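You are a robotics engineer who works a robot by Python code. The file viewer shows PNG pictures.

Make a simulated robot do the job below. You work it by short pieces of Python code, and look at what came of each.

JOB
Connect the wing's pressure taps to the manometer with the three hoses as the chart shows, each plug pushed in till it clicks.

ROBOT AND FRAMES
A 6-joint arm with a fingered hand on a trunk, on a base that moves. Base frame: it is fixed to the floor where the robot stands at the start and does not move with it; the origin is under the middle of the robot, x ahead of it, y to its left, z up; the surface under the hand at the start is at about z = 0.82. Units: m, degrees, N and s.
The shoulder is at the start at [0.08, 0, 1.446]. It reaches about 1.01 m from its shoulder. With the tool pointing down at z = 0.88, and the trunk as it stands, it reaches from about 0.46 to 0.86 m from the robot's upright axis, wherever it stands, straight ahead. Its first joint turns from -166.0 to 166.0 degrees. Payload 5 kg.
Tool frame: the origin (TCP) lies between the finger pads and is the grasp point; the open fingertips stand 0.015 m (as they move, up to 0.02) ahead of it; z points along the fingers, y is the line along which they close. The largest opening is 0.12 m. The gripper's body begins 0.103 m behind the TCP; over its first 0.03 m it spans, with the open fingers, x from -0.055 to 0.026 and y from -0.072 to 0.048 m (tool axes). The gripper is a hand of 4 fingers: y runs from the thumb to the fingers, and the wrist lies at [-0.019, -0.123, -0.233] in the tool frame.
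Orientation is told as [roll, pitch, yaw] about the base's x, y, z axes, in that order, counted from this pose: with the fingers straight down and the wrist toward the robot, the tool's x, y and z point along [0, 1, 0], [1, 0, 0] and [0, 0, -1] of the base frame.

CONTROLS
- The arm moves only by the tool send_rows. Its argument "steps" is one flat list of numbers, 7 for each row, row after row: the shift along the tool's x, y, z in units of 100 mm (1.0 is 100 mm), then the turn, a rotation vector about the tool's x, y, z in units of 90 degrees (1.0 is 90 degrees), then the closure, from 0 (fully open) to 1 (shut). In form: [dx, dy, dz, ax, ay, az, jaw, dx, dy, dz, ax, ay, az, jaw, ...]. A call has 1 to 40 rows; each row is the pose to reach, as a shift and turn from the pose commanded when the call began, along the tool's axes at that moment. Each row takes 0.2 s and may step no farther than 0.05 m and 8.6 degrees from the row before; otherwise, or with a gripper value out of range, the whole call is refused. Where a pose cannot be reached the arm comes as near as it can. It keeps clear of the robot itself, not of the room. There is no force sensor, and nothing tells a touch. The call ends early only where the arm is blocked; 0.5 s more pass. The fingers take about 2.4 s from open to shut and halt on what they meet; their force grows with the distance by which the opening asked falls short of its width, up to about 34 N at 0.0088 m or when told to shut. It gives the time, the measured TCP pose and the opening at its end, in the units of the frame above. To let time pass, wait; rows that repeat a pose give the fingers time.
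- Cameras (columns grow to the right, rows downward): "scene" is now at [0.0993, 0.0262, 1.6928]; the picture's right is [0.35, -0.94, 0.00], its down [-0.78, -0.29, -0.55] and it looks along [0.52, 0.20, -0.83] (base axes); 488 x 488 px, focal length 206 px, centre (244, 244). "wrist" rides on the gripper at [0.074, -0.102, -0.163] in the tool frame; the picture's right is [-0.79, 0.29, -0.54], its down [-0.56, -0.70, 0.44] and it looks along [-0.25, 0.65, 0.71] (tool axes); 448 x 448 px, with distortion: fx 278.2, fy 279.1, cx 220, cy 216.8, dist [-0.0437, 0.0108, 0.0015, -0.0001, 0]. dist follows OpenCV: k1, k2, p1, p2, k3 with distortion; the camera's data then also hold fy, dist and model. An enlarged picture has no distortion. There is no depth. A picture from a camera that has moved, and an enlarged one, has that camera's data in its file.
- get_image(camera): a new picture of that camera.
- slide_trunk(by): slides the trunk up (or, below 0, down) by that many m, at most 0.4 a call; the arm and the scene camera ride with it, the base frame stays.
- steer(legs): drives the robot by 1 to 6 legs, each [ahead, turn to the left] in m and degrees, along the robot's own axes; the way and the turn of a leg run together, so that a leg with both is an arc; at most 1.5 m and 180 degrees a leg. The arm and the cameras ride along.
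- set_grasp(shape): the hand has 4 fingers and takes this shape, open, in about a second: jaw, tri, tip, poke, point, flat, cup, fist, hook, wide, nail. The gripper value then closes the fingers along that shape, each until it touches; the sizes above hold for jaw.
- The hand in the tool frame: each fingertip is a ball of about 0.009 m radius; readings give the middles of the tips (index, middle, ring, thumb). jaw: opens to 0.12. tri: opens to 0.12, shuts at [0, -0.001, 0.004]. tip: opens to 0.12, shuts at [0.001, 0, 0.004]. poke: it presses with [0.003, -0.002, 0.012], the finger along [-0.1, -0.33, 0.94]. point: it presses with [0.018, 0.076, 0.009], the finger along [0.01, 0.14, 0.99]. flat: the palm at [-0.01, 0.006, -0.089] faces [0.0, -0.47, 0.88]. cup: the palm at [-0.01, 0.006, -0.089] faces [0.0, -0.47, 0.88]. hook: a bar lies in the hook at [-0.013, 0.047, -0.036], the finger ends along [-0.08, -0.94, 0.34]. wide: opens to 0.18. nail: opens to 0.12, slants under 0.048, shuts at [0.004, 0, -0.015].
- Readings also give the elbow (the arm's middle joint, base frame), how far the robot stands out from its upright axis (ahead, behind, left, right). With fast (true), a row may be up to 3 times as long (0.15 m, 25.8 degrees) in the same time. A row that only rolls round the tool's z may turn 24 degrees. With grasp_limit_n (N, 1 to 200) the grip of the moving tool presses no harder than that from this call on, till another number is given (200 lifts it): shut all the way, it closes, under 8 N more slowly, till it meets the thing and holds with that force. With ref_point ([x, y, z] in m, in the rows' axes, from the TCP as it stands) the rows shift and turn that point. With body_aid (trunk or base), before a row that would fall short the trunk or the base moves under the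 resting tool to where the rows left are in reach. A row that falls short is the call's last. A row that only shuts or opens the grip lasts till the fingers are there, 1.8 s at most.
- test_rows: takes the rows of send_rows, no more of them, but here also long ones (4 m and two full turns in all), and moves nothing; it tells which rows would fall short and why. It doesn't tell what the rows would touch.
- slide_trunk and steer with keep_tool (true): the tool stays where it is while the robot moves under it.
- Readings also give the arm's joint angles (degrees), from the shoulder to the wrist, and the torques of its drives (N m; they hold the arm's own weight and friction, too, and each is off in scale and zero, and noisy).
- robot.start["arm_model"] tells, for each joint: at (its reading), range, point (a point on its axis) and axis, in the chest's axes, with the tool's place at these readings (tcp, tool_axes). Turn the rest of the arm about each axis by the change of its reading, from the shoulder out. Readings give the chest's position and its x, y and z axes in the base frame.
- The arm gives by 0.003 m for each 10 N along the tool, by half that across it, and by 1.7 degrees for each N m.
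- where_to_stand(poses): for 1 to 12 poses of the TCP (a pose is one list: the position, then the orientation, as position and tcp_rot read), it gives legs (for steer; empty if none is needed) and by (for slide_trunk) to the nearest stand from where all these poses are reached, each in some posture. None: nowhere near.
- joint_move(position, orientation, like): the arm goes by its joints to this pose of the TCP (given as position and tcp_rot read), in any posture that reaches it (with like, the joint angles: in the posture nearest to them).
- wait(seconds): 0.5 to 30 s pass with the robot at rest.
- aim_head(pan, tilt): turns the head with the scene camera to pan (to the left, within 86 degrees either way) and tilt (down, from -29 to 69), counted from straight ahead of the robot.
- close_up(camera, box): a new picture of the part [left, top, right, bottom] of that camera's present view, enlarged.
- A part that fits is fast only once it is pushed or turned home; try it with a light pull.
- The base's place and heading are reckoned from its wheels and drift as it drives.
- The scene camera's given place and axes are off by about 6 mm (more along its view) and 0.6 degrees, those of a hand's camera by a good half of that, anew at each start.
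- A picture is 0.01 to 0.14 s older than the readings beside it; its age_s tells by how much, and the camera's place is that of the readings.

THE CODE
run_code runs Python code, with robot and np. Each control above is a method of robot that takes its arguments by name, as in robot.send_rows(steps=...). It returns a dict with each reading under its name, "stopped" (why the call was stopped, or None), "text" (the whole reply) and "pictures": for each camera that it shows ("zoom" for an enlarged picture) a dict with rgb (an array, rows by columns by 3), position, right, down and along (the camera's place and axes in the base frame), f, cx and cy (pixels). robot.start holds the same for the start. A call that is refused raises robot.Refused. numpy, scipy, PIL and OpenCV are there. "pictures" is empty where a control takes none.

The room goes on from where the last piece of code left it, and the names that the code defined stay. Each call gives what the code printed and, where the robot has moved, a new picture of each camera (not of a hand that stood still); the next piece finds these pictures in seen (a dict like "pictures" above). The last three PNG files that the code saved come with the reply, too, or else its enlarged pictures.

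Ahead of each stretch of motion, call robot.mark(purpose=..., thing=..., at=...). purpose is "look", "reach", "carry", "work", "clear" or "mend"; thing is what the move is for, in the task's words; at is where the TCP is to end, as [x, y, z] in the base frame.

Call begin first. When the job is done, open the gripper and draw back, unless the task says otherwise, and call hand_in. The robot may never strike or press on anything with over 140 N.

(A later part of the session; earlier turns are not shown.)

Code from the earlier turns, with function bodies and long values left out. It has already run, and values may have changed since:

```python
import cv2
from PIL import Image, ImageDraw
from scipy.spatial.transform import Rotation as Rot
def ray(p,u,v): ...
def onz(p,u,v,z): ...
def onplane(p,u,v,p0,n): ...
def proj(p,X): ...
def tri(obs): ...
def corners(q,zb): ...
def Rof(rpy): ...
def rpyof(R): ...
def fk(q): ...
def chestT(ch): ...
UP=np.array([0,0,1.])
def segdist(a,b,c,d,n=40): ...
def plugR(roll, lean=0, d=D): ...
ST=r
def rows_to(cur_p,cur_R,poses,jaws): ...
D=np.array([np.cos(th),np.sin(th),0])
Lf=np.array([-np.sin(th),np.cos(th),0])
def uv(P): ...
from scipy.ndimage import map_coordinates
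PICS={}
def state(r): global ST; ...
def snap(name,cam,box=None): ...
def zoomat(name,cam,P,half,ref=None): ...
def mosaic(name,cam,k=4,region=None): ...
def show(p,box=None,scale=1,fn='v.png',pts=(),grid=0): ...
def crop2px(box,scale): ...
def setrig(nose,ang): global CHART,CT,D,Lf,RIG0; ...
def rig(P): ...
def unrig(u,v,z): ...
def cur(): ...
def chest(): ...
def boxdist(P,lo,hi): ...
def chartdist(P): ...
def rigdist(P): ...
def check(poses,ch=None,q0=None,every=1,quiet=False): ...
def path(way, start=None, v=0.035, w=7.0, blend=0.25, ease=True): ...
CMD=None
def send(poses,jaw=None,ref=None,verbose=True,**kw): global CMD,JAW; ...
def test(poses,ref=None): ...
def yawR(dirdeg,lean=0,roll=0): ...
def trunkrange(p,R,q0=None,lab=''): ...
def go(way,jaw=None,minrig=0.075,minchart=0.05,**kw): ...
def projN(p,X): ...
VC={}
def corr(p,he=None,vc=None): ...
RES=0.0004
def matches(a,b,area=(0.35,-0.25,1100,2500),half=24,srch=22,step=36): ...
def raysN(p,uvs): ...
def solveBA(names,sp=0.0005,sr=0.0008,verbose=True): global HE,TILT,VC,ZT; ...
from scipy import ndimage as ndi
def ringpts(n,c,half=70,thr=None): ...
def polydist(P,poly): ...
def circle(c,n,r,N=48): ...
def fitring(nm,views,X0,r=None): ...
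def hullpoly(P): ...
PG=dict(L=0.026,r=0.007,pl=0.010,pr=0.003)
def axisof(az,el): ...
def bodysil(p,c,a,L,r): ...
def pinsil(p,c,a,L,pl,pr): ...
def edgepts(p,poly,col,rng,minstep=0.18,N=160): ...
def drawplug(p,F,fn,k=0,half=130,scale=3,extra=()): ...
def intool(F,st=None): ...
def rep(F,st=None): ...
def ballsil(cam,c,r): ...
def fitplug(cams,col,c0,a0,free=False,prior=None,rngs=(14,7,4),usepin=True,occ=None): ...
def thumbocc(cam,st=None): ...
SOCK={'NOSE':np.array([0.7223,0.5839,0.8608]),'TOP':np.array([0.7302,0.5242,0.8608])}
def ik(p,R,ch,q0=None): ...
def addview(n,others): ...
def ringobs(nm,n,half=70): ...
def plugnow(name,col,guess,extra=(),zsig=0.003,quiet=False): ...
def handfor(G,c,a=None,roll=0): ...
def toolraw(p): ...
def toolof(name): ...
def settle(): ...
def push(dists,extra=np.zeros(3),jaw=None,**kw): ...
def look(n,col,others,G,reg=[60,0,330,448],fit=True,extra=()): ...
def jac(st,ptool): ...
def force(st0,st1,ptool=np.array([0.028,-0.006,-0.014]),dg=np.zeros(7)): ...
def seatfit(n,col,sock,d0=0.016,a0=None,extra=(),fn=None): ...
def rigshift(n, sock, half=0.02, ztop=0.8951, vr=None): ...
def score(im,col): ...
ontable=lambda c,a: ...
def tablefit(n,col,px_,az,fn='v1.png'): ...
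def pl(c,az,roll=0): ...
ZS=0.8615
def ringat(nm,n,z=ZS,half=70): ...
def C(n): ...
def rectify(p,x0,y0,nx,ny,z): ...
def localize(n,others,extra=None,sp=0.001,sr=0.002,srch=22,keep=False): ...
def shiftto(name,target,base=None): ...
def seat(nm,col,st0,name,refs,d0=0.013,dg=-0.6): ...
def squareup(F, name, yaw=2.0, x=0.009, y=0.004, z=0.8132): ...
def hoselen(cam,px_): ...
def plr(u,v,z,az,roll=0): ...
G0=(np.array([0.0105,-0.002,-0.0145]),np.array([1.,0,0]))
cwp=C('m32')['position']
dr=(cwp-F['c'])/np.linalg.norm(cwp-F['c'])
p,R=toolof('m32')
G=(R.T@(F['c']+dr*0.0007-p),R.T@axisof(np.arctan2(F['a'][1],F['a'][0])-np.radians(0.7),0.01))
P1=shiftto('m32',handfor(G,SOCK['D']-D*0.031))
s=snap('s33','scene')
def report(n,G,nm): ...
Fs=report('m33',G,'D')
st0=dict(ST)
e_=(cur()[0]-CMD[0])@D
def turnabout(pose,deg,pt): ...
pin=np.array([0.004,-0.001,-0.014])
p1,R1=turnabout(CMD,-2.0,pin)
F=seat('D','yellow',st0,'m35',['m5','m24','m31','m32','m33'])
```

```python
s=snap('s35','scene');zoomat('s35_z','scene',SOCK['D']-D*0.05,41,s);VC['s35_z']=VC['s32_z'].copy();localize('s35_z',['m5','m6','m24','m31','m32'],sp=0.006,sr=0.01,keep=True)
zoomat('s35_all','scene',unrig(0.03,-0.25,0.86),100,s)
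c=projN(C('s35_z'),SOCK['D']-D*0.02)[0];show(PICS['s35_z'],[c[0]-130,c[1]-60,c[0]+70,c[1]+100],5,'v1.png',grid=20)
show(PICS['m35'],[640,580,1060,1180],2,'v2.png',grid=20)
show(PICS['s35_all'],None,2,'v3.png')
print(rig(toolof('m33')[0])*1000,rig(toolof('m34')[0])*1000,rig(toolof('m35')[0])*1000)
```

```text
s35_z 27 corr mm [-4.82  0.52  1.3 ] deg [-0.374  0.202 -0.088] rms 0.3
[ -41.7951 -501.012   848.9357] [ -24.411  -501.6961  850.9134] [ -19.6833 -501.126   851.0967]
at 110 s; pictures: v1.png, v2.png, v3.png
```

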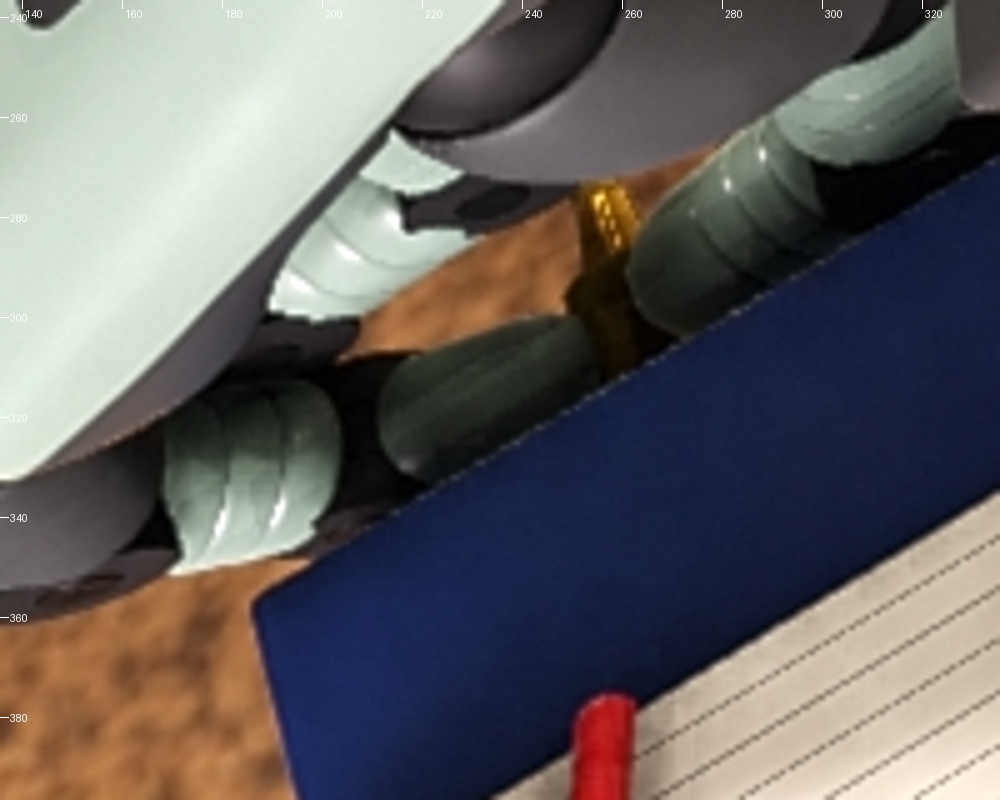

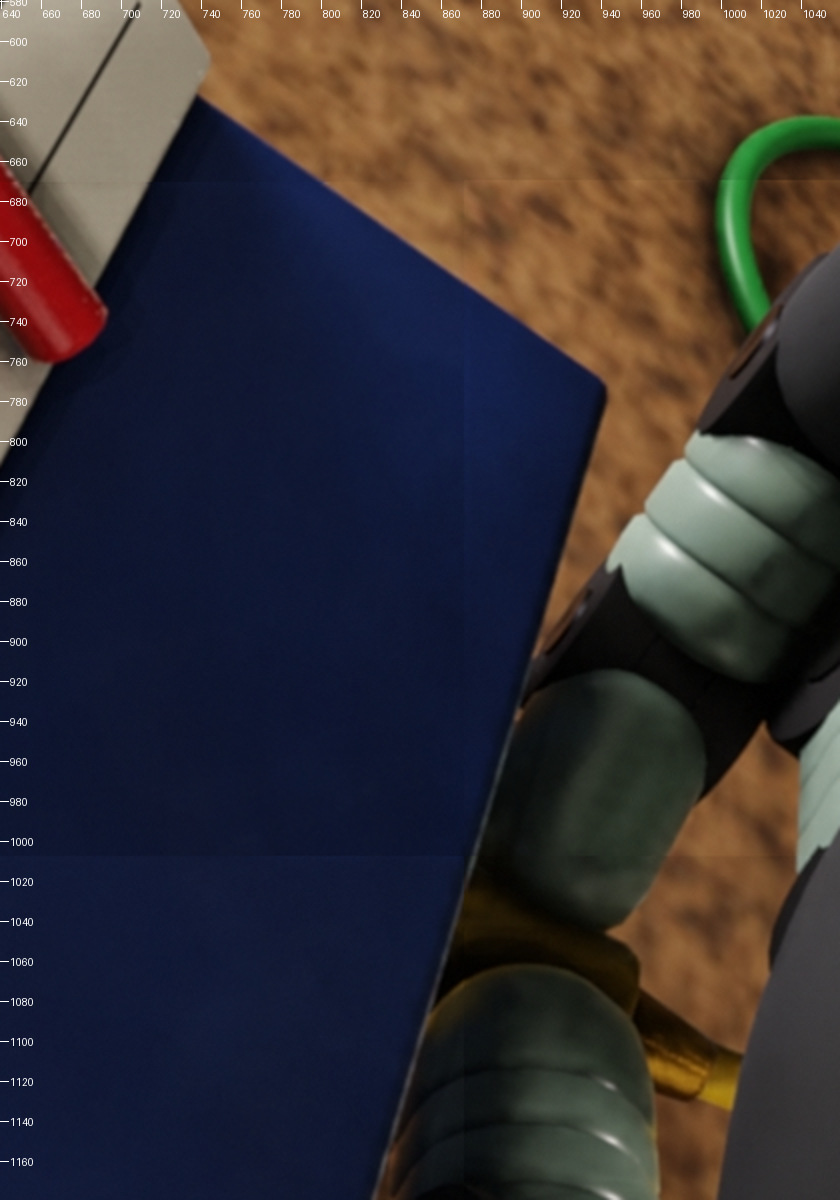

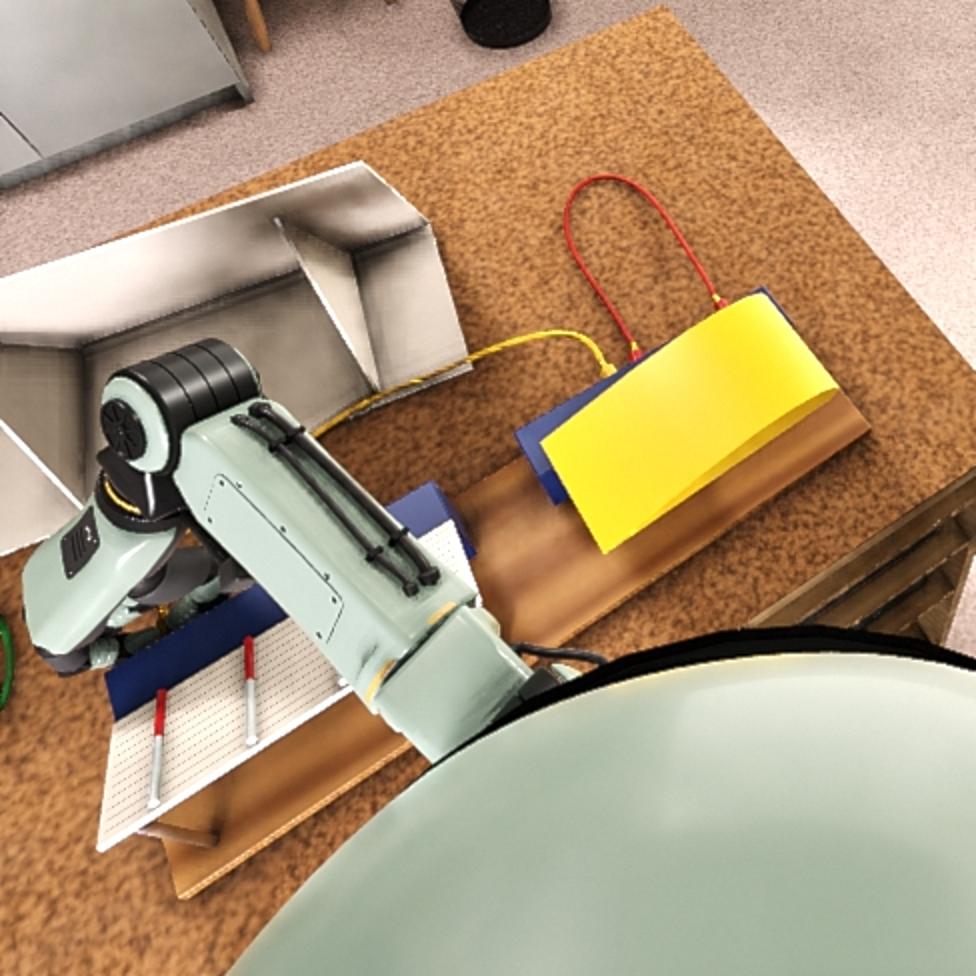

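```python
sc=C('s35_z');cw=C('m35');bx=[int(c[0]-130),int(c[1]-60)];a=crop2px(bx,5);b=crop2px([640,580],2)
out={}
for nm,a_,b_ in [('corner R',b(608,384),a(252,604)),('tube D end',b(80,335),a(604,700)),('barb end',b(708,1076),a(600,186)),('body rear',b(630,1022),a(615,285))]:
    X,e=tri([(cw,*a_),(sc,*b_)]);out[nm]=rig(X);print(nm,(rig(X)*1000).round(1),e)
print('barb rel corner now',(out['barb end']-out['corner R'])*1000,' rel tube',(out['barb end']-out['tube D end'])*1000)
show(PICS['m32'],[900,1030,1030,1160],6,'v1.png',grid=10);show(PICS['m35'],[900,1030,1030,1160],6,'v2.png',grid=10)
c2=projN(C('s32_z'),SOCK['D']-D*0.07)[0];show(PICS['s32_z'],[220,190,290,260],10,'v3.png',grid=10)
for n in ['m13','m14','m15','m16','m17','m18','m12','m25','m26']: print(n,(rig(toolof(n)[0])*1000).round(1))
```

```text
corner R [   7.5 -534.8  894.9] [0.0001, 0.0001]
tube D end [  48.2 -498.5  905.3] [0.0004, 0.0004]
barb end [ -34.2 -499.2  868.8] [0.0004, 0.0004]
body rear [ -25.4 -502.2  864.6] [0.0018, 0.0018]
barb rel corner now [-41.6781  35.5357 -26.1018]  rel tube [-82.4312  -0.7372 -36.4425]
m13 [-29.   -0.3 848.4]
m14 [-26.7  -0.6 848.7]
m15 [-24.4  -0.3 849.8]
m16 [-19.8   1.1 849.8]
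m17 [-18.3   0.4 848.8]
m18 [-17.    0.6 848.6]
m12 [-40.5   0.3 848.9]
m25 [ -41.6 -121.5  847.5]
m26 [ -21.4 -121.8  847.5]
at 110 s; pictures: v1.png, v2.png, v3.png
```

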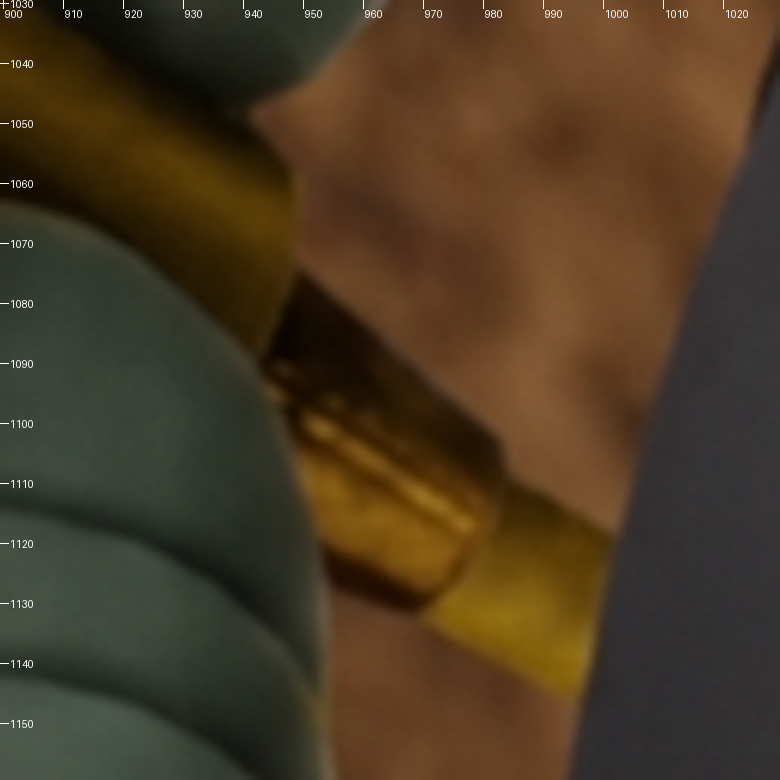

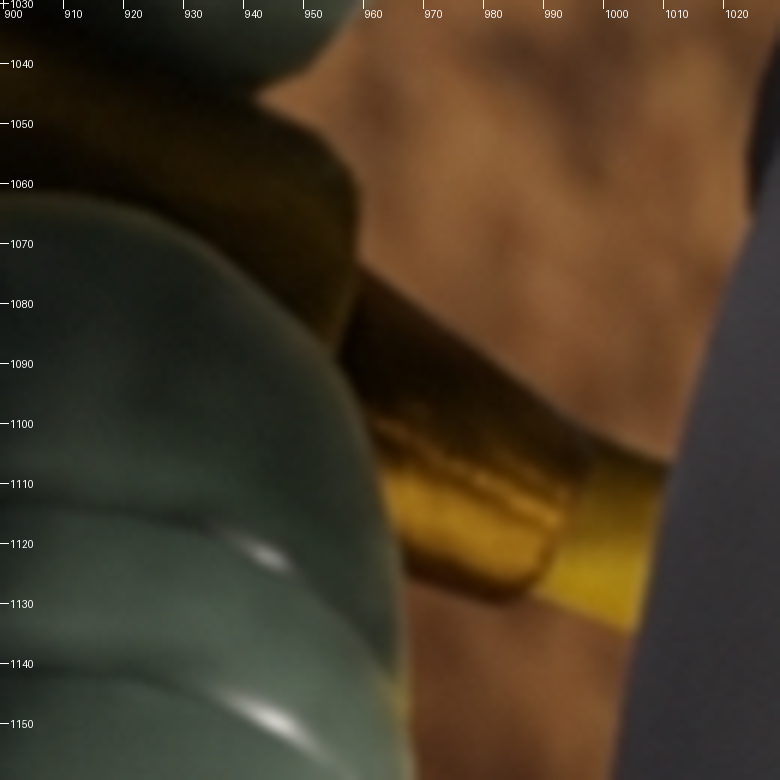

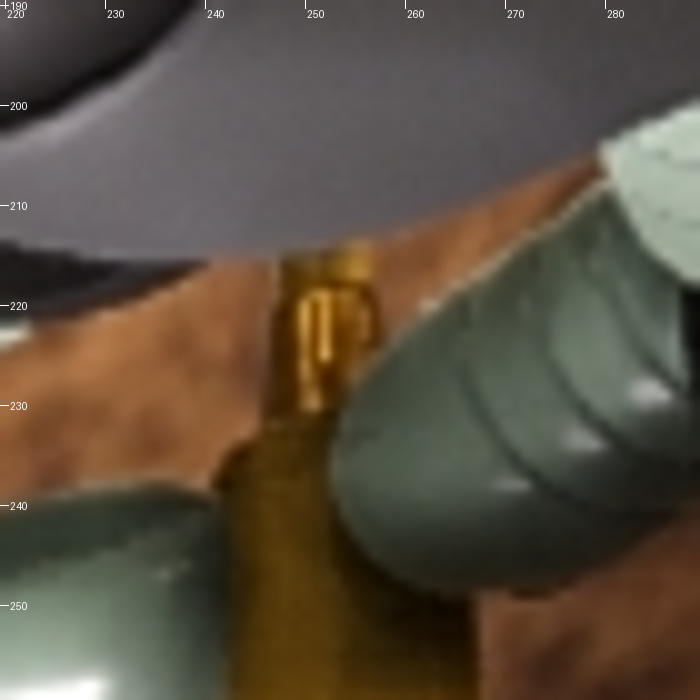

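```python
X0,e=tri([(C('m32'),976,1118.5),(C('s32_z'),252,220.5)]);p,R=toolof('m32');print('unloaded barb end',(rig(X0)*1000).round(1),e,'model',(rig(p+R@(G[0]-0.023*G[1]))*1000).round(1),'tool',(R.T@(X0-p)*1000).round(1))
show(PICS['s35_z'],[225,250,295,320],10,'v1.png',grid=10)
for sv in [(256.5,274),(256.5,272.5),(256,275.5)]:
    X1,e=tri([(C('m35'),992,1114.5),(C('s35_z'),*sv)]);p,R=toolof('m35');print('loaded',(rig(X1)*1000).round(1),e,'tool',(R.T@(X1-p)*1000).round(1))
```

```text
unloaded barb end [ -77.6 -496.9  859. ] [0.0004, 0.0004] model [ -77.7 -497.2  857.4] tool [-12.7  -1.3 -14.2]
loaded [ -31.9 -497.8  871.7] [0.0005, 0.0005] tool [-13.   -2.7 -20.2]
loaded [ -31.9 -497.3  872.5] [0.0009, 0.0009] tool [-13.1  -3.2 -21. ]
loaded [ -32.6 -498.8  870. ] [0.0001, 0.0001] tool [-13.6  -1.6 -18.5]
at 110 s; pictures: v1.png
```

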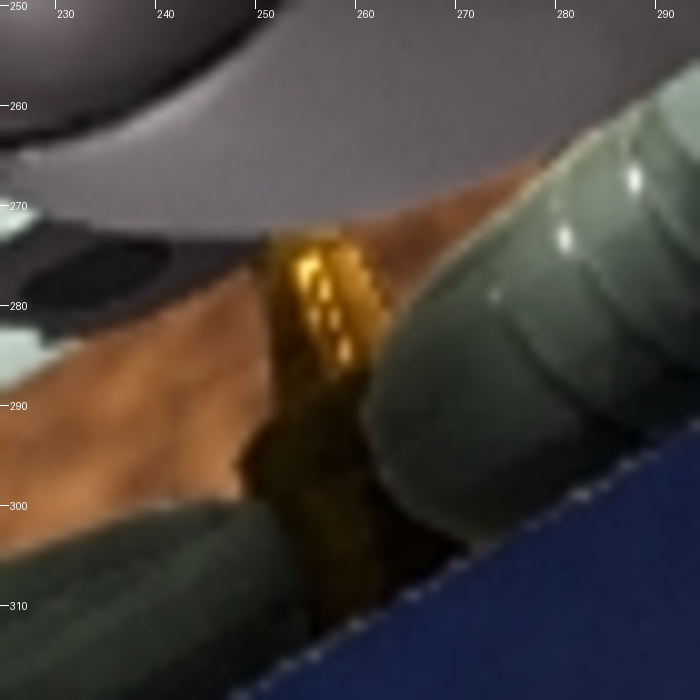

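```python
robot.mark(purpose='mend',thing='level the cocked yellow plug in port D',at=[float(x) for x in CMD[0]-D*0.005-UP*0.0018])
p,R=CMD
send([(p-D*0.003-UP*0.0008-Lf*0.0004,R),(p-D*0.005-UP*0.0018-Lf*0.0008,R)],ref=CMD)
settle();mosaic('m36','wrist',4,[60,0,330,448]);localize('m36',['m5','m24','m31','m32','m33']);print('tool',(rig(toolof('m36')[0])*1000).round(1),'edge',rigshift('m36',SOCK['D']+D*0.0,vr=np.linspace(-0.53,-0.475,23)));force(st0,ST)
s=snap('s36','scene');zoomat('s36_z','scene',SOCK['D']-D*0.05,41,s);VC['s36_z']=VC['s35_z'].copy();localize('s36_z',['m5','m6','m24','m31','m32'],sp=0.006,sr=0.01,keep=True)
show(PICS['m36'],[900,1030,1030,1160],6,'v1.png',grid=10);show(PICS['s36_z'],[225,250,295,320],10,'v2.png',grid=10)
```

```text
t 110.3 stopped None pos [0.7667 0.0835 0.8509] rot [-1.5, -0.1, -85.6] err mm [-2.3 -2.   1.9] deg [-0.21  0.11 -0.11] gap 0.0041 chest z 1.4228
  q [-43.6, 21.6, 0.0, 79.4, 34.1, -86.1, -68.3] tau [-1.26, 17.07, 0.85, 6.06, 1.44, -0.84, 0.03] tips [0.004, 0.0114, -0.0155] [0.0014, -0.0131, -0.0172] {"joints allow a turn about the tool's z of": [210.0, -80.0]}
m36 65 corr mm [-0.05  0.18 -1.05] deg [0.08  0.16  0.027] rms 0.6
tool [ -20.3 -501.4  850.3] edge (np.float64(6.9), 23)
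force on hand u,v,z [-4.2 -0.7  5.4] resid [ 0.3  -1.26  0.69 -0.04  0.12  0.15]
s36_z 27 corr mm [-4.67  0.48  1.16] deg [-0.367  0.21  -0.088] rms 0.31
at 110 s; pictures: scene, wrist, v1.png, v2.png
```

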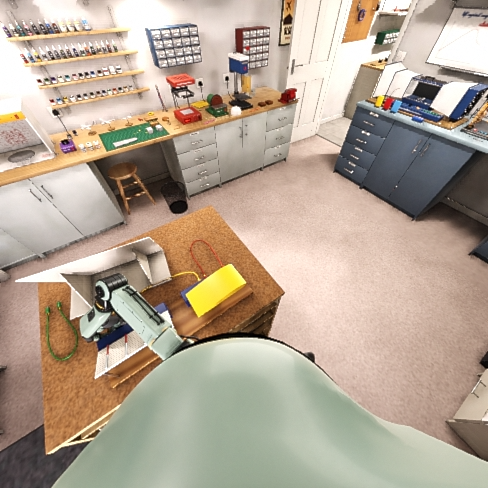

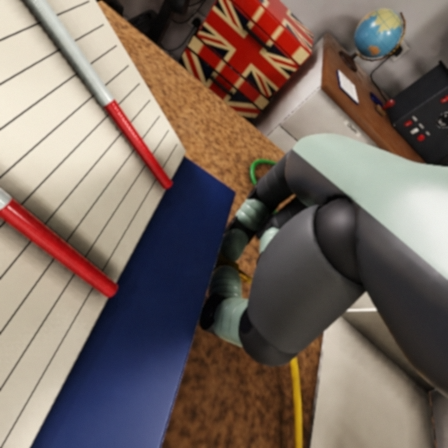

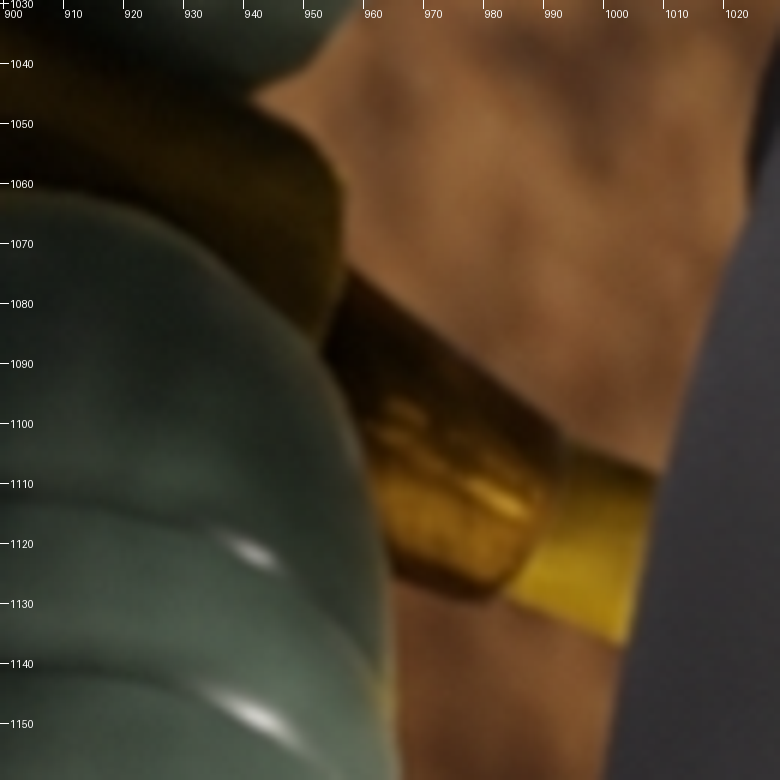

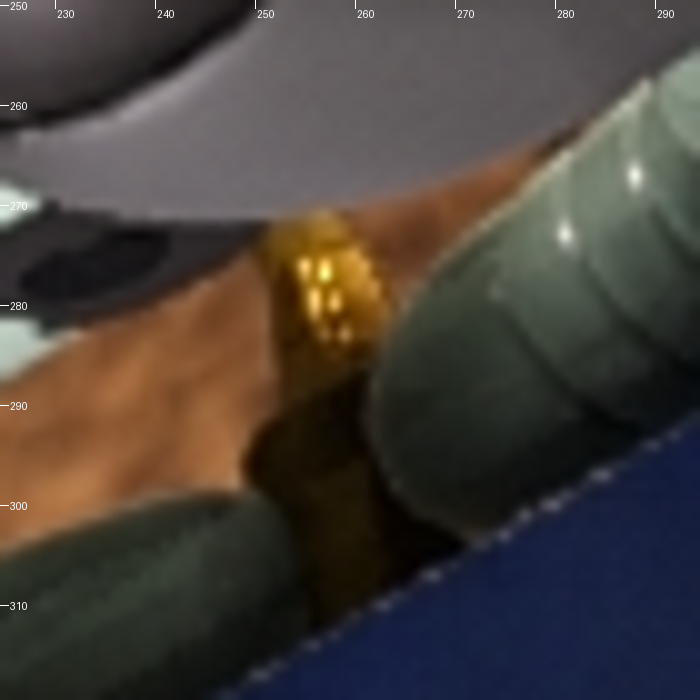

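```python
def rectify(p,x0,y0,nx,ny,z):
    gx,gy=np.meshgrid(x0+RES*np.arange(nx),y0+RES*np.arange(ny))
    uvp,dz=projN(p,np.stack([gx,gy,np.full_like(gx,z)],-1));uvp[dz<0.02]=-10
    src=cv2.GaussianBlur(p['rgb'],(0,0),0.8 if p['cam']=='wrist' else 0.4)
    im=cv2.remap(src,uvp[...,0].astype('f4'),uvp[...,1].astype('f4'),cv2.INTER_LINEAR).astype('f4')
    r,g_,b=im[...,0]+1e-3,im[...,1],im[...,2]
    ok=(r>25)&(g_/r>0.40)&(g_/r<0.84)&(b/r>0.10)&(b/r<0.62)
    ok&=(dz/p['f']<(0.0007 if p['cam']=='wrist' else 0.0013))
    gr=np.log(im.sum(-1)+10);gr=cv2.GaussianBlur(gr,(0,0),1.5)-cv2.GaussianBlur(gr,(0,0),10)
    Q=np.stack([gx,gy],-1)-RIG0[:2];u=Q@D[:2];v=Q@Lf[:2]
    ok&=((u<-0.018)|(v>0.06)|(v<-0.57))&(v>-0.755)&(u<0.215)
    return gr,ok
_m0=matches
def matches(a,b,area=(0.35,-0.25,1500,2500),half=20,srch=22,step=20): return _m0(a,b,area,half,srch,step)
for n in ['m32','m33']: localize(n,['m5','m6','m24','m25','m31']+(['m32'] if n=='m33' else []))
for n in ['m34','m35','m36']: localize(n,['m32','m33'])
for n in ['m32','m33','m34','m35','m36']: print(n,(rig(toolof(n)[0])*1000).round(1),'reading',(rig(PICS[n]['st']['position'])*1000).round(1))
for n in ['s32_z','s33_z','s35_z','s36_z']: localize(n,['m5','m31','m32','m33'],sp=0.006,sr=0.01,keep=True)
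sc=C('s32_z');cw=C('m32')
for nm,a_,b_ in [('corner R',(716,627),(369/2,695/2)),('tube D end',(336,599),(508/2,737/2)),('pin tip',(758,985),(513/2,570/2)),('barb',(976,1118.5),(252,220.5))]:
    X,e=tri([(cw,*a_),(sc,*b_)]);print(nm,(rig(X)*1000).round(1),e)
F=plugnow('m32','yellow',G0,extra=[sc]);print(F['G'],G)
sc=C('s35_z');cw=C('m35')
for nm,a_,b_ in [('corner R',b(608,384),a(252,604)),('tube D end',b(80,335),a(604,700)),('barb end',(992,1114.5),(255.5,276))]:
    X,e=tri([(cw,*a_),(sc,*b_)]);print(nm,(rig(X)*1000).round(1),e)
X,e=tri([(C('m36'),988,1115),(C('s36_z'),256,276.5)]);print('barb m36',(rig(X)*1000).round(1),e)
```

```text
m32 400 corr mm [ 0.28 -0.42 -0.75] deg [ 0.053  0.051 -0.037] rms 0.48
m33 400 corr mm [-0.19 -1.17 -0.52] deg [0.095 0.041 0.012] rms 0.53
m34 400 corr mm [ 0.23 -0.57 -1.22] deg [ 0.006 -0.043 -0.036] rms 0.39
m35 400 corr mm [-0.79 -1.02 -1.48] deg [0.019 0.089 0.012] rms 0.47
m36 400 corr mm [-0.27  0.31 -1.44] deg [0.036 0.167 0.053] rms 0.39
m32 [ -65.5 -500.4  844.8] reading [ -65.5 -500.1  845.6]
m33 [ -41.7 -501.   849.1] reading [ -41.5 -501.   851.4]
m34 [ -24.5 -501.7  850.8] reading [ -23.9 -501.5  851.9]
m35 [ -19.8 -501.1  850.9] reading [ -19.1 -501.3  852.2]
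m36 [ -20.4 -501.5  850. ] reading [ -20.3 -502.   850.9]
s32_z 250 corr mm [-4.59  4.62 -3.85] deg [-0.654  0.331  0.024] rms 0.43
s33_z 154 corr mm [-5.68  4.32 -1.68] deg [-0.578  0.255  0.063] rms 0.43
s35_z 128 corr mm [-6.44  4.9  -1.35] deg [-0.59   0.227  0.116] rms 0.51
s36_z 131 corr mm [-5.48  4.24 -1.49] deg [-0.562  0.264  0.072] rms 0.49
corner R [   1.2 -534.5  893.9] [0.0004, 0.0004]
tube D end [  42.5 -498.9  903.4] [0.0, 0.0]
pin tip [ -33.  -504.3  857.7] [0.0001, 0.0001]
barb [ -77.  -496.5  859.7] [0.0005, 0.0005]
plug rig mm [ -55.1 -501.1  857.3] az/el [-8.2  1.5] | tool mm [ 10.1  -1.1 -12.7] yaw/pitch [-2.  -2.2] [(88, 27), (95, 36)] 0.47 [25.69  6.95  9.33  2.69]
(array([ 0.0101, -0.0011, -0.0127]), array([ 0.9986, -0.0348, -0.0389])) (array([ 0.0103, -0.0014, -0.0131]), array([ 0.9996, -0.0156, -0.0222]))
corner R [   7.6 -534.1  895.3] [0.0002, 0.0002]
tube D end [  48.3 -497.7  905.8] [0.0002, 0.0002]
barb end [ -33.  -499.1  869.4] [0.0, 0.0]
barb m36 [ -33.7 -499.9  866.9] [0.0001, 0.0001]
at 110 s; pictures: none, as the robot has not moved
```

```python
robot.mark(purpose='work',thing='push the yellow plug into port D',at=[float(x) for x in CMD[0]+D*0.008+UP*0.0036])
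p,R=CMD;o=UP*0.0036-Lf*0.0012
send([(p+o-D*0.001,R),(p+o+D*0.003,R),(p+o+D*0.008,R)],ref=CMD)
def seat2(nm,col,st0,name,refs,base=1.0,dg=-0.6):
    settle();mosaic(name,'wrist',4,[60,0,330,448]);localize(name,refs)
    force(st0,PICS[name]['st'],dg=np.array([0,dg,0,0,0,0,0]));e,n_=rigshift(name,SOCK[nm]);print('tool',(rig(toolof(name)[0])*1000).round(1),'rig moved mm',round(e-base,1),n_)
    return seatfit(name,col,SOCK[nm]+D*(e-base)/1000,0.015,fn='v1.png')
def rigshift(n,sock,half=0.02,ztop=0.8951,vr=None):
    cam=C(n);im=cv2.GaussianBlur(cam['rgb'].astype('f4'),(0,0),0.8);S=(im[...,2]-im[...,1]*1.15)/(im.sum(-1)+15);v0=rig(sock)[1];out=[]
    for v in (vr if vr is not None else np.linspace(v0-0.03,v0+0.025,23)):
        us=np.linspace(0.022,-0.010,321);q=projN(cam,np.array([unrig(u,v,ztop) for u in us]))[0]
        val=map_coordinates(S,[q[:,1],q[:,0]],order=1,mode='nearest');dv=ndi.gaussian_filter1d(val,2,order=1);i=dv.argmin()
        if val[max(0,i-15)]>0.04 and val[min(320,i+15)]<0.02: out.append(us[i])
    return (np.median(out)*1000).round(2) if out else None,len(out)
F=seat2('D','yellow',st0,'m37',['m32','m33'])
```

```text
t 111.4 stopped None pos [0.7714 0.0846 0.8523] rot [-1.5, -0.1, -85.9] err mm [-5.7 -0.7 -0.3] deg [-0.2   0.11 -0.41] gap 0.0038 chest z 1.4231
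  q [-43.9, 20.6, 0.0, 81.3, 33.9, -86.4, -67.6] tau [-3.91, 13.12, 0.25, 6.13, 3.08, -2.54, 0.43] tips [0.0057, 0.0115, -0.0142] [0.001, -0.0128, -0.0167] {"joints allow a turn about the tool's z of": [220.0, -90.0]}
m37 400 corr mm [-0.48  0.05  0.08] deg [0.033 0.105 0.064] rms 0.3
force on hand u,v,z [-12.6   0.8   2.2] resid [ 0.67 -2.13  1.06  0.14  0.18  0.09]
tool [ -15.5 -501.9  851.4] rig moved mm 9.7 21
m37 centre rel. port mm [-17.6  -1.9   0.4] shoulder gap mm 4.8 az/el [ 5.9 -1.1] [(13, 0)] 0.24
at 111 s; pictures: scene, wrist, v1.png
```

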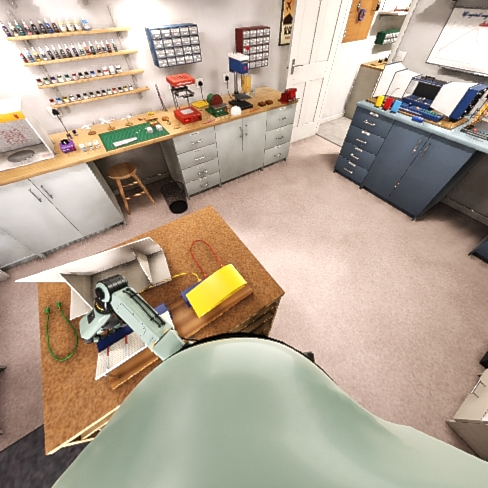

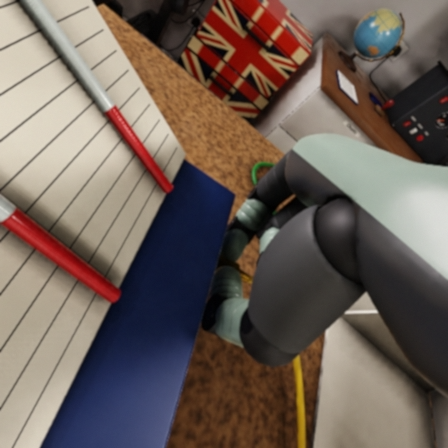

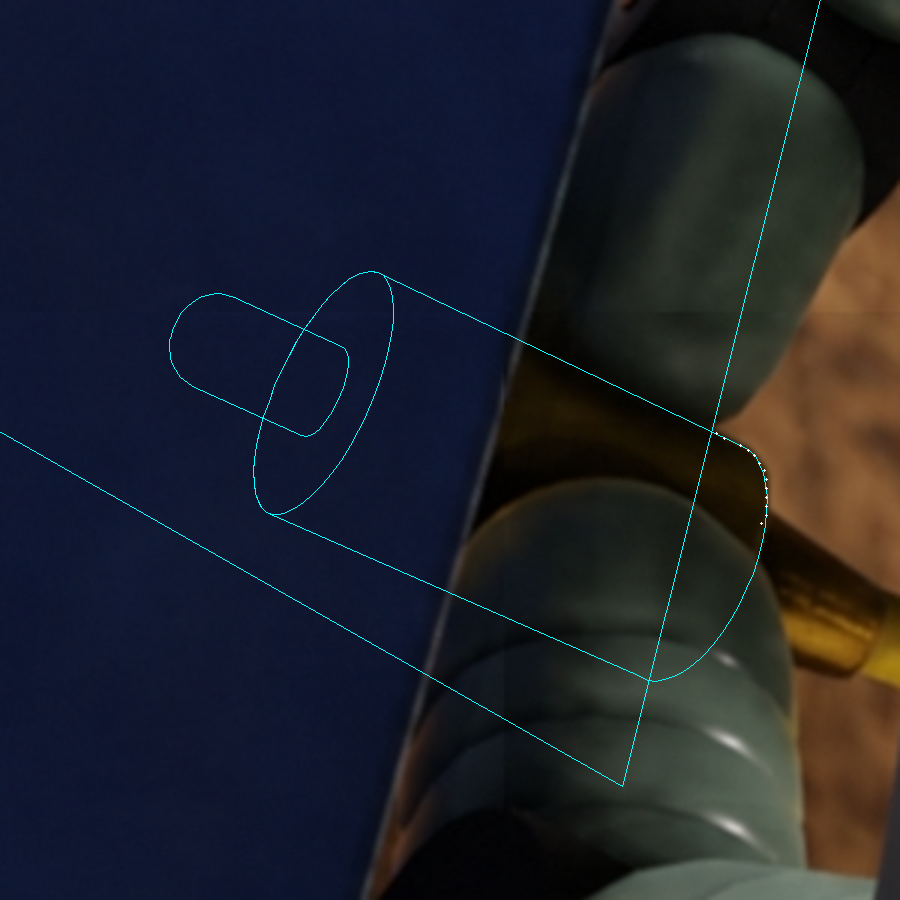

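```python
def rigline(n,vr,ztop=0.8951):
    cam=C(n);im=cv2.GaussianBlur(cam['rgb'].astype('f4'),(0,0),0.8);S=(im[...,2]-im[...,1]*1.15)/(im.sum(-1)+15);out=[]
    for v in vr:
        us=np.linspace(0.03,-0.010,401);q=projN(cam,np.array([unrig(u,v,ztop) for u in us]))[0]
        if q.min()<3 or q.max()>1788: continue
        val=map_coordinates(S,[q[:,1],q[:,0]],order=1,mode='nearest');dv=ndi.gaussian_filter1d(val,2,order=1);i=dv.argmin()
        if val[max(0,i-15)]>0.04 and val[min(400,i+15)]<0.02: out.append((v,us[i]))
    o=np.array(out);k=np.polyfit(o[:,0],o[:,1],1)
    for _ in range(3):
        e=o[:,1]-np.polyval(k,o[:,0]);g_=np.abs(e)<max(0.0002,2*np.median(np.abs(e)));k=np.polyfit(o[g_,0],o[g_,1],1)
    return k
def rightedge(n,ztop=0.8951,u0=0.0):
    cam=C(n);im=cv2.GaussianBlur(cam['rgb'].astype('f4'),(0,0),0.8);S=(im[...,2]-im[...,1]*1.15)/(im.sum(-1)+15);out=[]
    for u in np.linspace(u0+0.005,u0+0.02,8):
        vs=np.linspace(-0.52,-0.55,301);q=projN(cam,np.array([unrig(u,v,ztop) for v in vs]))[0]
        val=map_coordinates(S,[q[:,1],q[:,0]],order=1,mode='nearest');out.append(vs[ndi.gaussian_filter1d(val,2,order=1).argmin()])
    return np.median(out)
tiles=[];INFO={}
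for n in ['m33','m34','m35','m36','m37']:
    k=rigline(n,np.linspace(-0.53,-0.44,30));u=np.polyval(k,-0.5);ang=-np.degrees(k[0]);ve=rightedge(n,u0=u)-np.radians(ang)*0.0125;INFO[n]=(u,ang,ve);print(n,round(u*1000,1),round(ang,2),round(ve*1000,1))
def tile(n,sock,ax):
    cam=C(n);box=[860,1000,1040,1160];K=3;im=(255*np.clip(cam['rgb'][box[1]:box[3],box[0]:box[2]]/170.,0,1)**0.6).astype('u1')
    I=Image.fromarray(im).resize((180*K,160*K),Image.BICUBIC);d=ImageDraw.Draw(I)
    q=(projN(cam,np.array([sock-ax*t for t in [0.0,0.0257,0.036,0.06]]))[0]-box[:2]+.5)*K;d.line([tuple(q[0]),tuple(q[3])],fill=(0,255,255))
    for x in q[1:3]: d.ellipse([x[0]-2,x[1]-2,x[0]+2,x[1]+2],fill=(255,255,255))
    d.text((5,5),n,fill=(255,255,255));return np.array(I)
T=[]
for n in ['m33','m34','m35','m37']:
    u,ang,ve=INFO[n];T.append(tile(n,unrig(u-0.0011,-0.4998+ve-INFO['m33'][2],ZS),axisof(np.radians(7.2+ang-INFO['m33'][1]),0)))
Image.fromarray(np.vstack([np.hstack(T[:2]),np.hstack(T[2:])])).save('v1.png')
N0=np.array([0.722,0.5838,0.8616])
T=[tile('m15',N0,axisof(np.radians(7.45),0)),tile('m16',N0,axisof(np.radians(7.45),0)),tile('m25',SOCK['UNDER'],D),tile('m26',SOCK['UNDER'],D)]
Image.fromarray(np.vstack([np.hstack(T[:2]),np.hstack(T[2:])])).save('v2.png')
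```

```text
m33 1.0 0.2 -534.1
m34 2.8 0.29 -534.1
m35 6.9 0.82 -534.4
m36 6.9 0.83 -534.4
m37 10.6 1.29 -534.6
at 111 s; pictures: v1.png, v2.png
```

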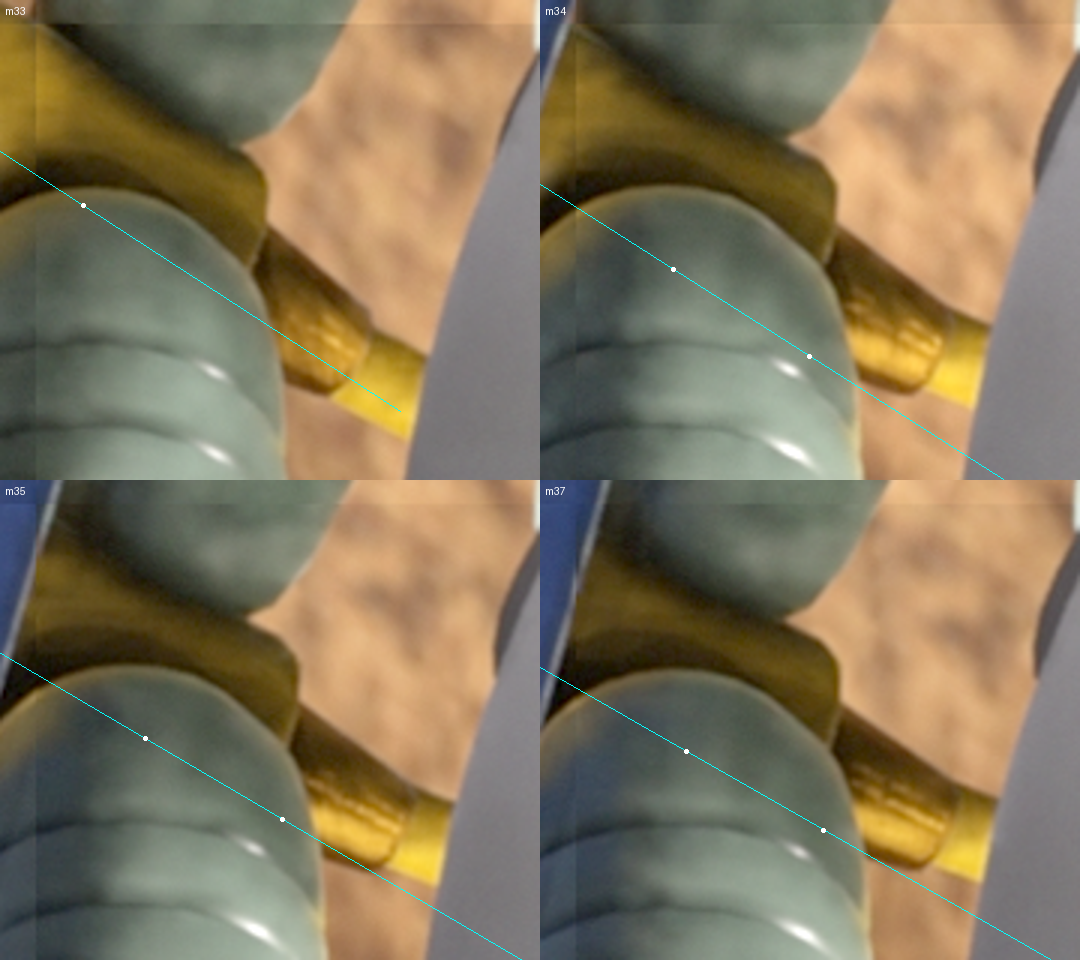

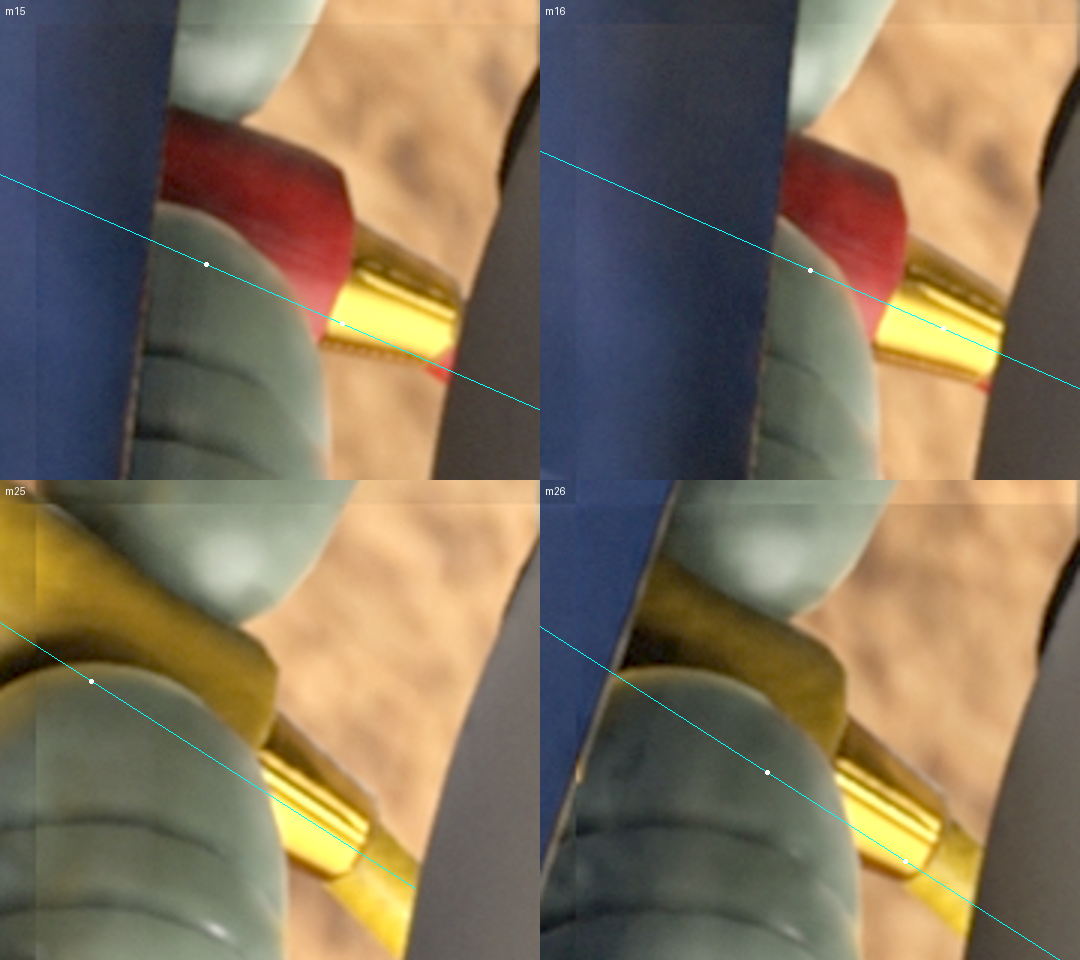

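```python
u,ang,ve=INFO['m37'];SD=unrig(u-0.0011,-0.4998+ve-INFO['m33'][2],ZS);AX=axisof(np.radians(7.2+ang-0.1),0)
def swing(pose,deg,centre,axis=UP):
    p,R=pose;Rz=Rot.from_rotvec(np.array(axis)*np.radians(deg)).as_matrix();return centre+Rz@(p-centre),Rz@R
def swingtool(pose,deg,lever=0.026,axis=UP):
    p,R=pose;return swing(pose,deg,p+R@pin+AX*lever,axis)
robot.mark(purpose='mend',thing='straighten the cocked yellow plug in port D',at=[float(x) for x in CMD[0]+Lf*0.002])
p,R=CMD;b0=(p-AX*0.002-UP*0.0007,R)
send([swingtool(b0,-2.5,0.022),swingtool(b0,-5.5,0.022)],ref=CMD)
def lookD(n,st0,v0=-0.4998,col='yellow',refs=['m32','m33'],fn='v2.png'):
    settle();mosaic(n,'wrist',4,[60,0,330,448]);localize(n,refs);force(st0,PICS[n]['st'],dg=np.array([0,-0.6,0,0,0,0,0]))
    k=rigline(n,np.linspace(-0.53,-0.44,30));u=np.polyval(k,-0.5);ang=-np.degrees(k[0]);ve=rightedge(n,u0=u)-np.radians(ang)*0.0125;INFO[n]=(u,ang,ve)
    S_=unrig(np.polyval(k,v0)-0.0011,v0+ve-INFO['m33'][2],ZS);A_=axisof(np.radians(7.2+ang-0.1),0)
    print('rig u',round(u*1000-1.1,1),'ang',round(ang,2),'tool',(rig(toolof(n)[0])*1000).round(1))
    F=seatfit(n,col,S_,0.016,a0=A_,fn='v1.png');Image.fromarray(tile(n,S_,A_)).resize((900,800)).save(fn);return S_,A_
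SD,AX=lookD('m38',st0)
```

```text
t 112.2 stopped None pos [0.772  0.0877 0.8517] rot [-1.5, 0.0, -91.4] err mm [-2.8  0.2 -0.2] deg [-0.09  0.13 -0.41] gap 0.0033 chest z 1.4231
  q [-44.0, 18.9, 0.0, 83.8, 32.3, -84.2, -62.5] tau [-3.16, 15.69, 0.03, 6.63, 2.43, -1.67, 0.26] tips [0.0057, 0.0115, -0.0142] [0.0011, -0.013, -0.0158] {"joints allow a turn about the tool's z of": [220.0, -100.0]}
m38 400 corr mm [ 0.49 -0.52 -1.68] deg [-0.028 -0.009 -0.029] rms 0.37
force on hand u,v,z [-8.4  0.6  2.5] resid [ 0.16 -1.59  0.92 -0.08  0.14  0.13]
rig u 9.6 ang 1.24 tool [ -15.5 -500.   851.1]
m38 centre rel. port mm [-17.7  -0.4   0.1] shoulder gap mm 4.8 az/el [ 1.2 -0.3] [(11, 0)] 0.18
at 112 s; pictures: scene, wrist, v1.png, v2.png
```

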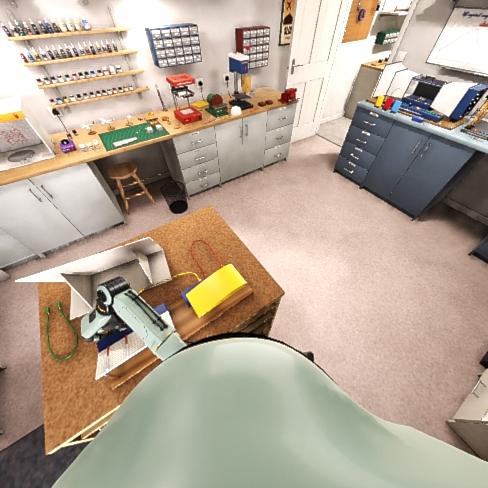

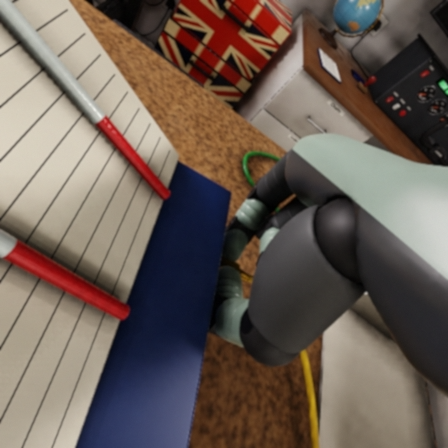

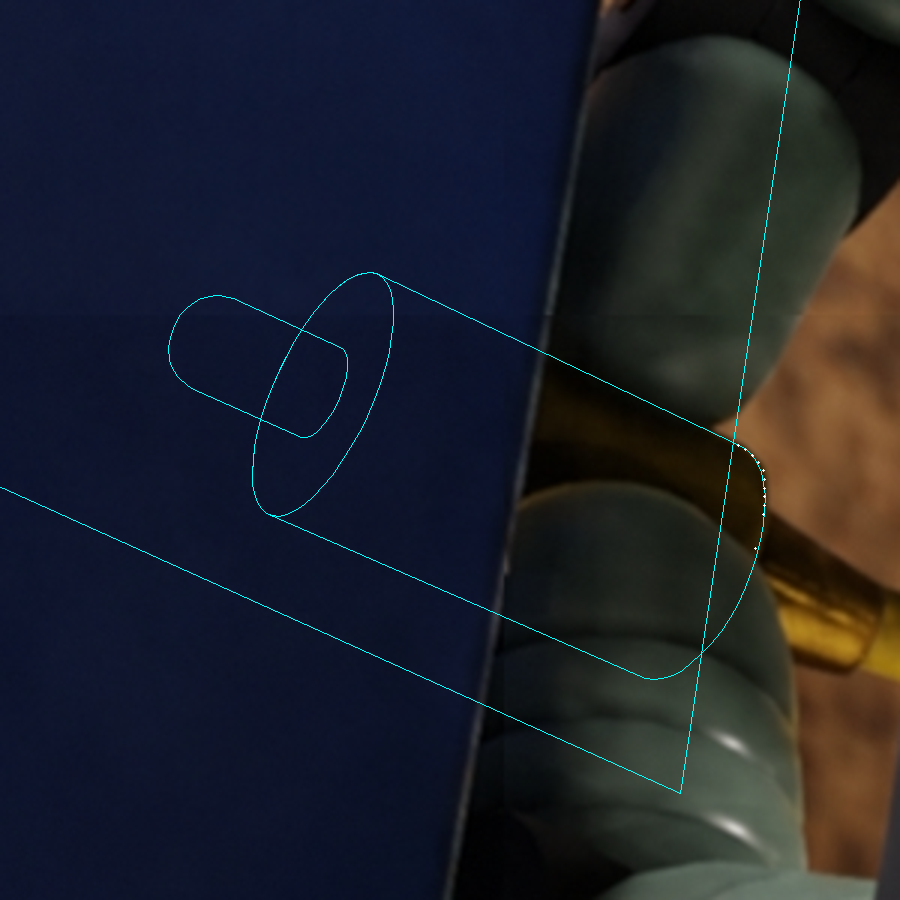

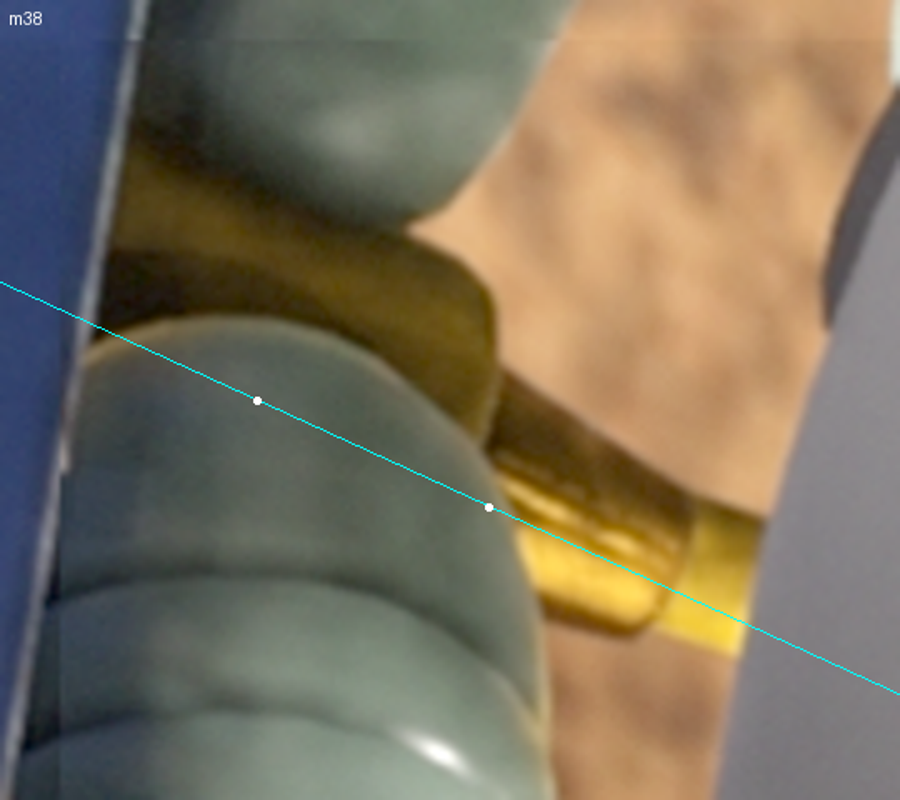

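```python
def barbsil(cam,c,a,bl=0.0102): return hullpoly(projN(cam,np.vstack([circle(c-a*PG['L']/2,a,0.004),circle(c-a*(PG['L']/2+bl),a,0.0027)]))[0])
def tile2(n,c,a,K=3,box=[860,1000,1040,1160]):
    cam=C(n);im=(255*np.clip(cam['rgb'][box[1]:box[3],box[0]:box[2]]/170.,0,1)**0.6).astype('u1')
    I=Image.fromarray(im).resize(((box[2]-box[0])*K,(box[3]-box[1])*K),Image.BICUBIC);d=ImageDraw.Draw(I)
    for poly in [bodysil(cam,c,a,PG['L'],0.0069),barbsil(cam,c,a)]:
        d.line([tuple(q) for q in (np.vstack([poly,poly[:1]])-box[:2]+.5)*K],fill=(0,255,255))
    d.text((5,5),n,fill=(255,255,255));return np.array(I)
p,R=toolof('m33');A0=axisof(np.radians(7.45),0)
T=[tile2('m33',p+R@G[0],R@G[1]),tile2('m26',SOCK['UNDER']-D*0.01275,D),tile2('m38',SD-AX*0.0177,AX),tile2('m20',N0+A0*0.0019-A0*0.01285,A0)]
Image.fromarray(np.vstack([np.hstack(T[:2]),np.hstack(T[2:])])).save('v1.png')
T=[tile2('m13',N0-A0*0.0194,A0),tile2('m15',N0-A0*0.018,A0),tile2('m16',N0-A0*0.0144,A0),tile2('m18',N0+A0*0.0019-A0*0.01285,A0)]
Image.fromarray(np.vstack([np.hstack(T[:2]),np.hstack(T[2:])])).save('v2.png')
```

```text
at 112 s; pictures: v1.png, v2.png
```

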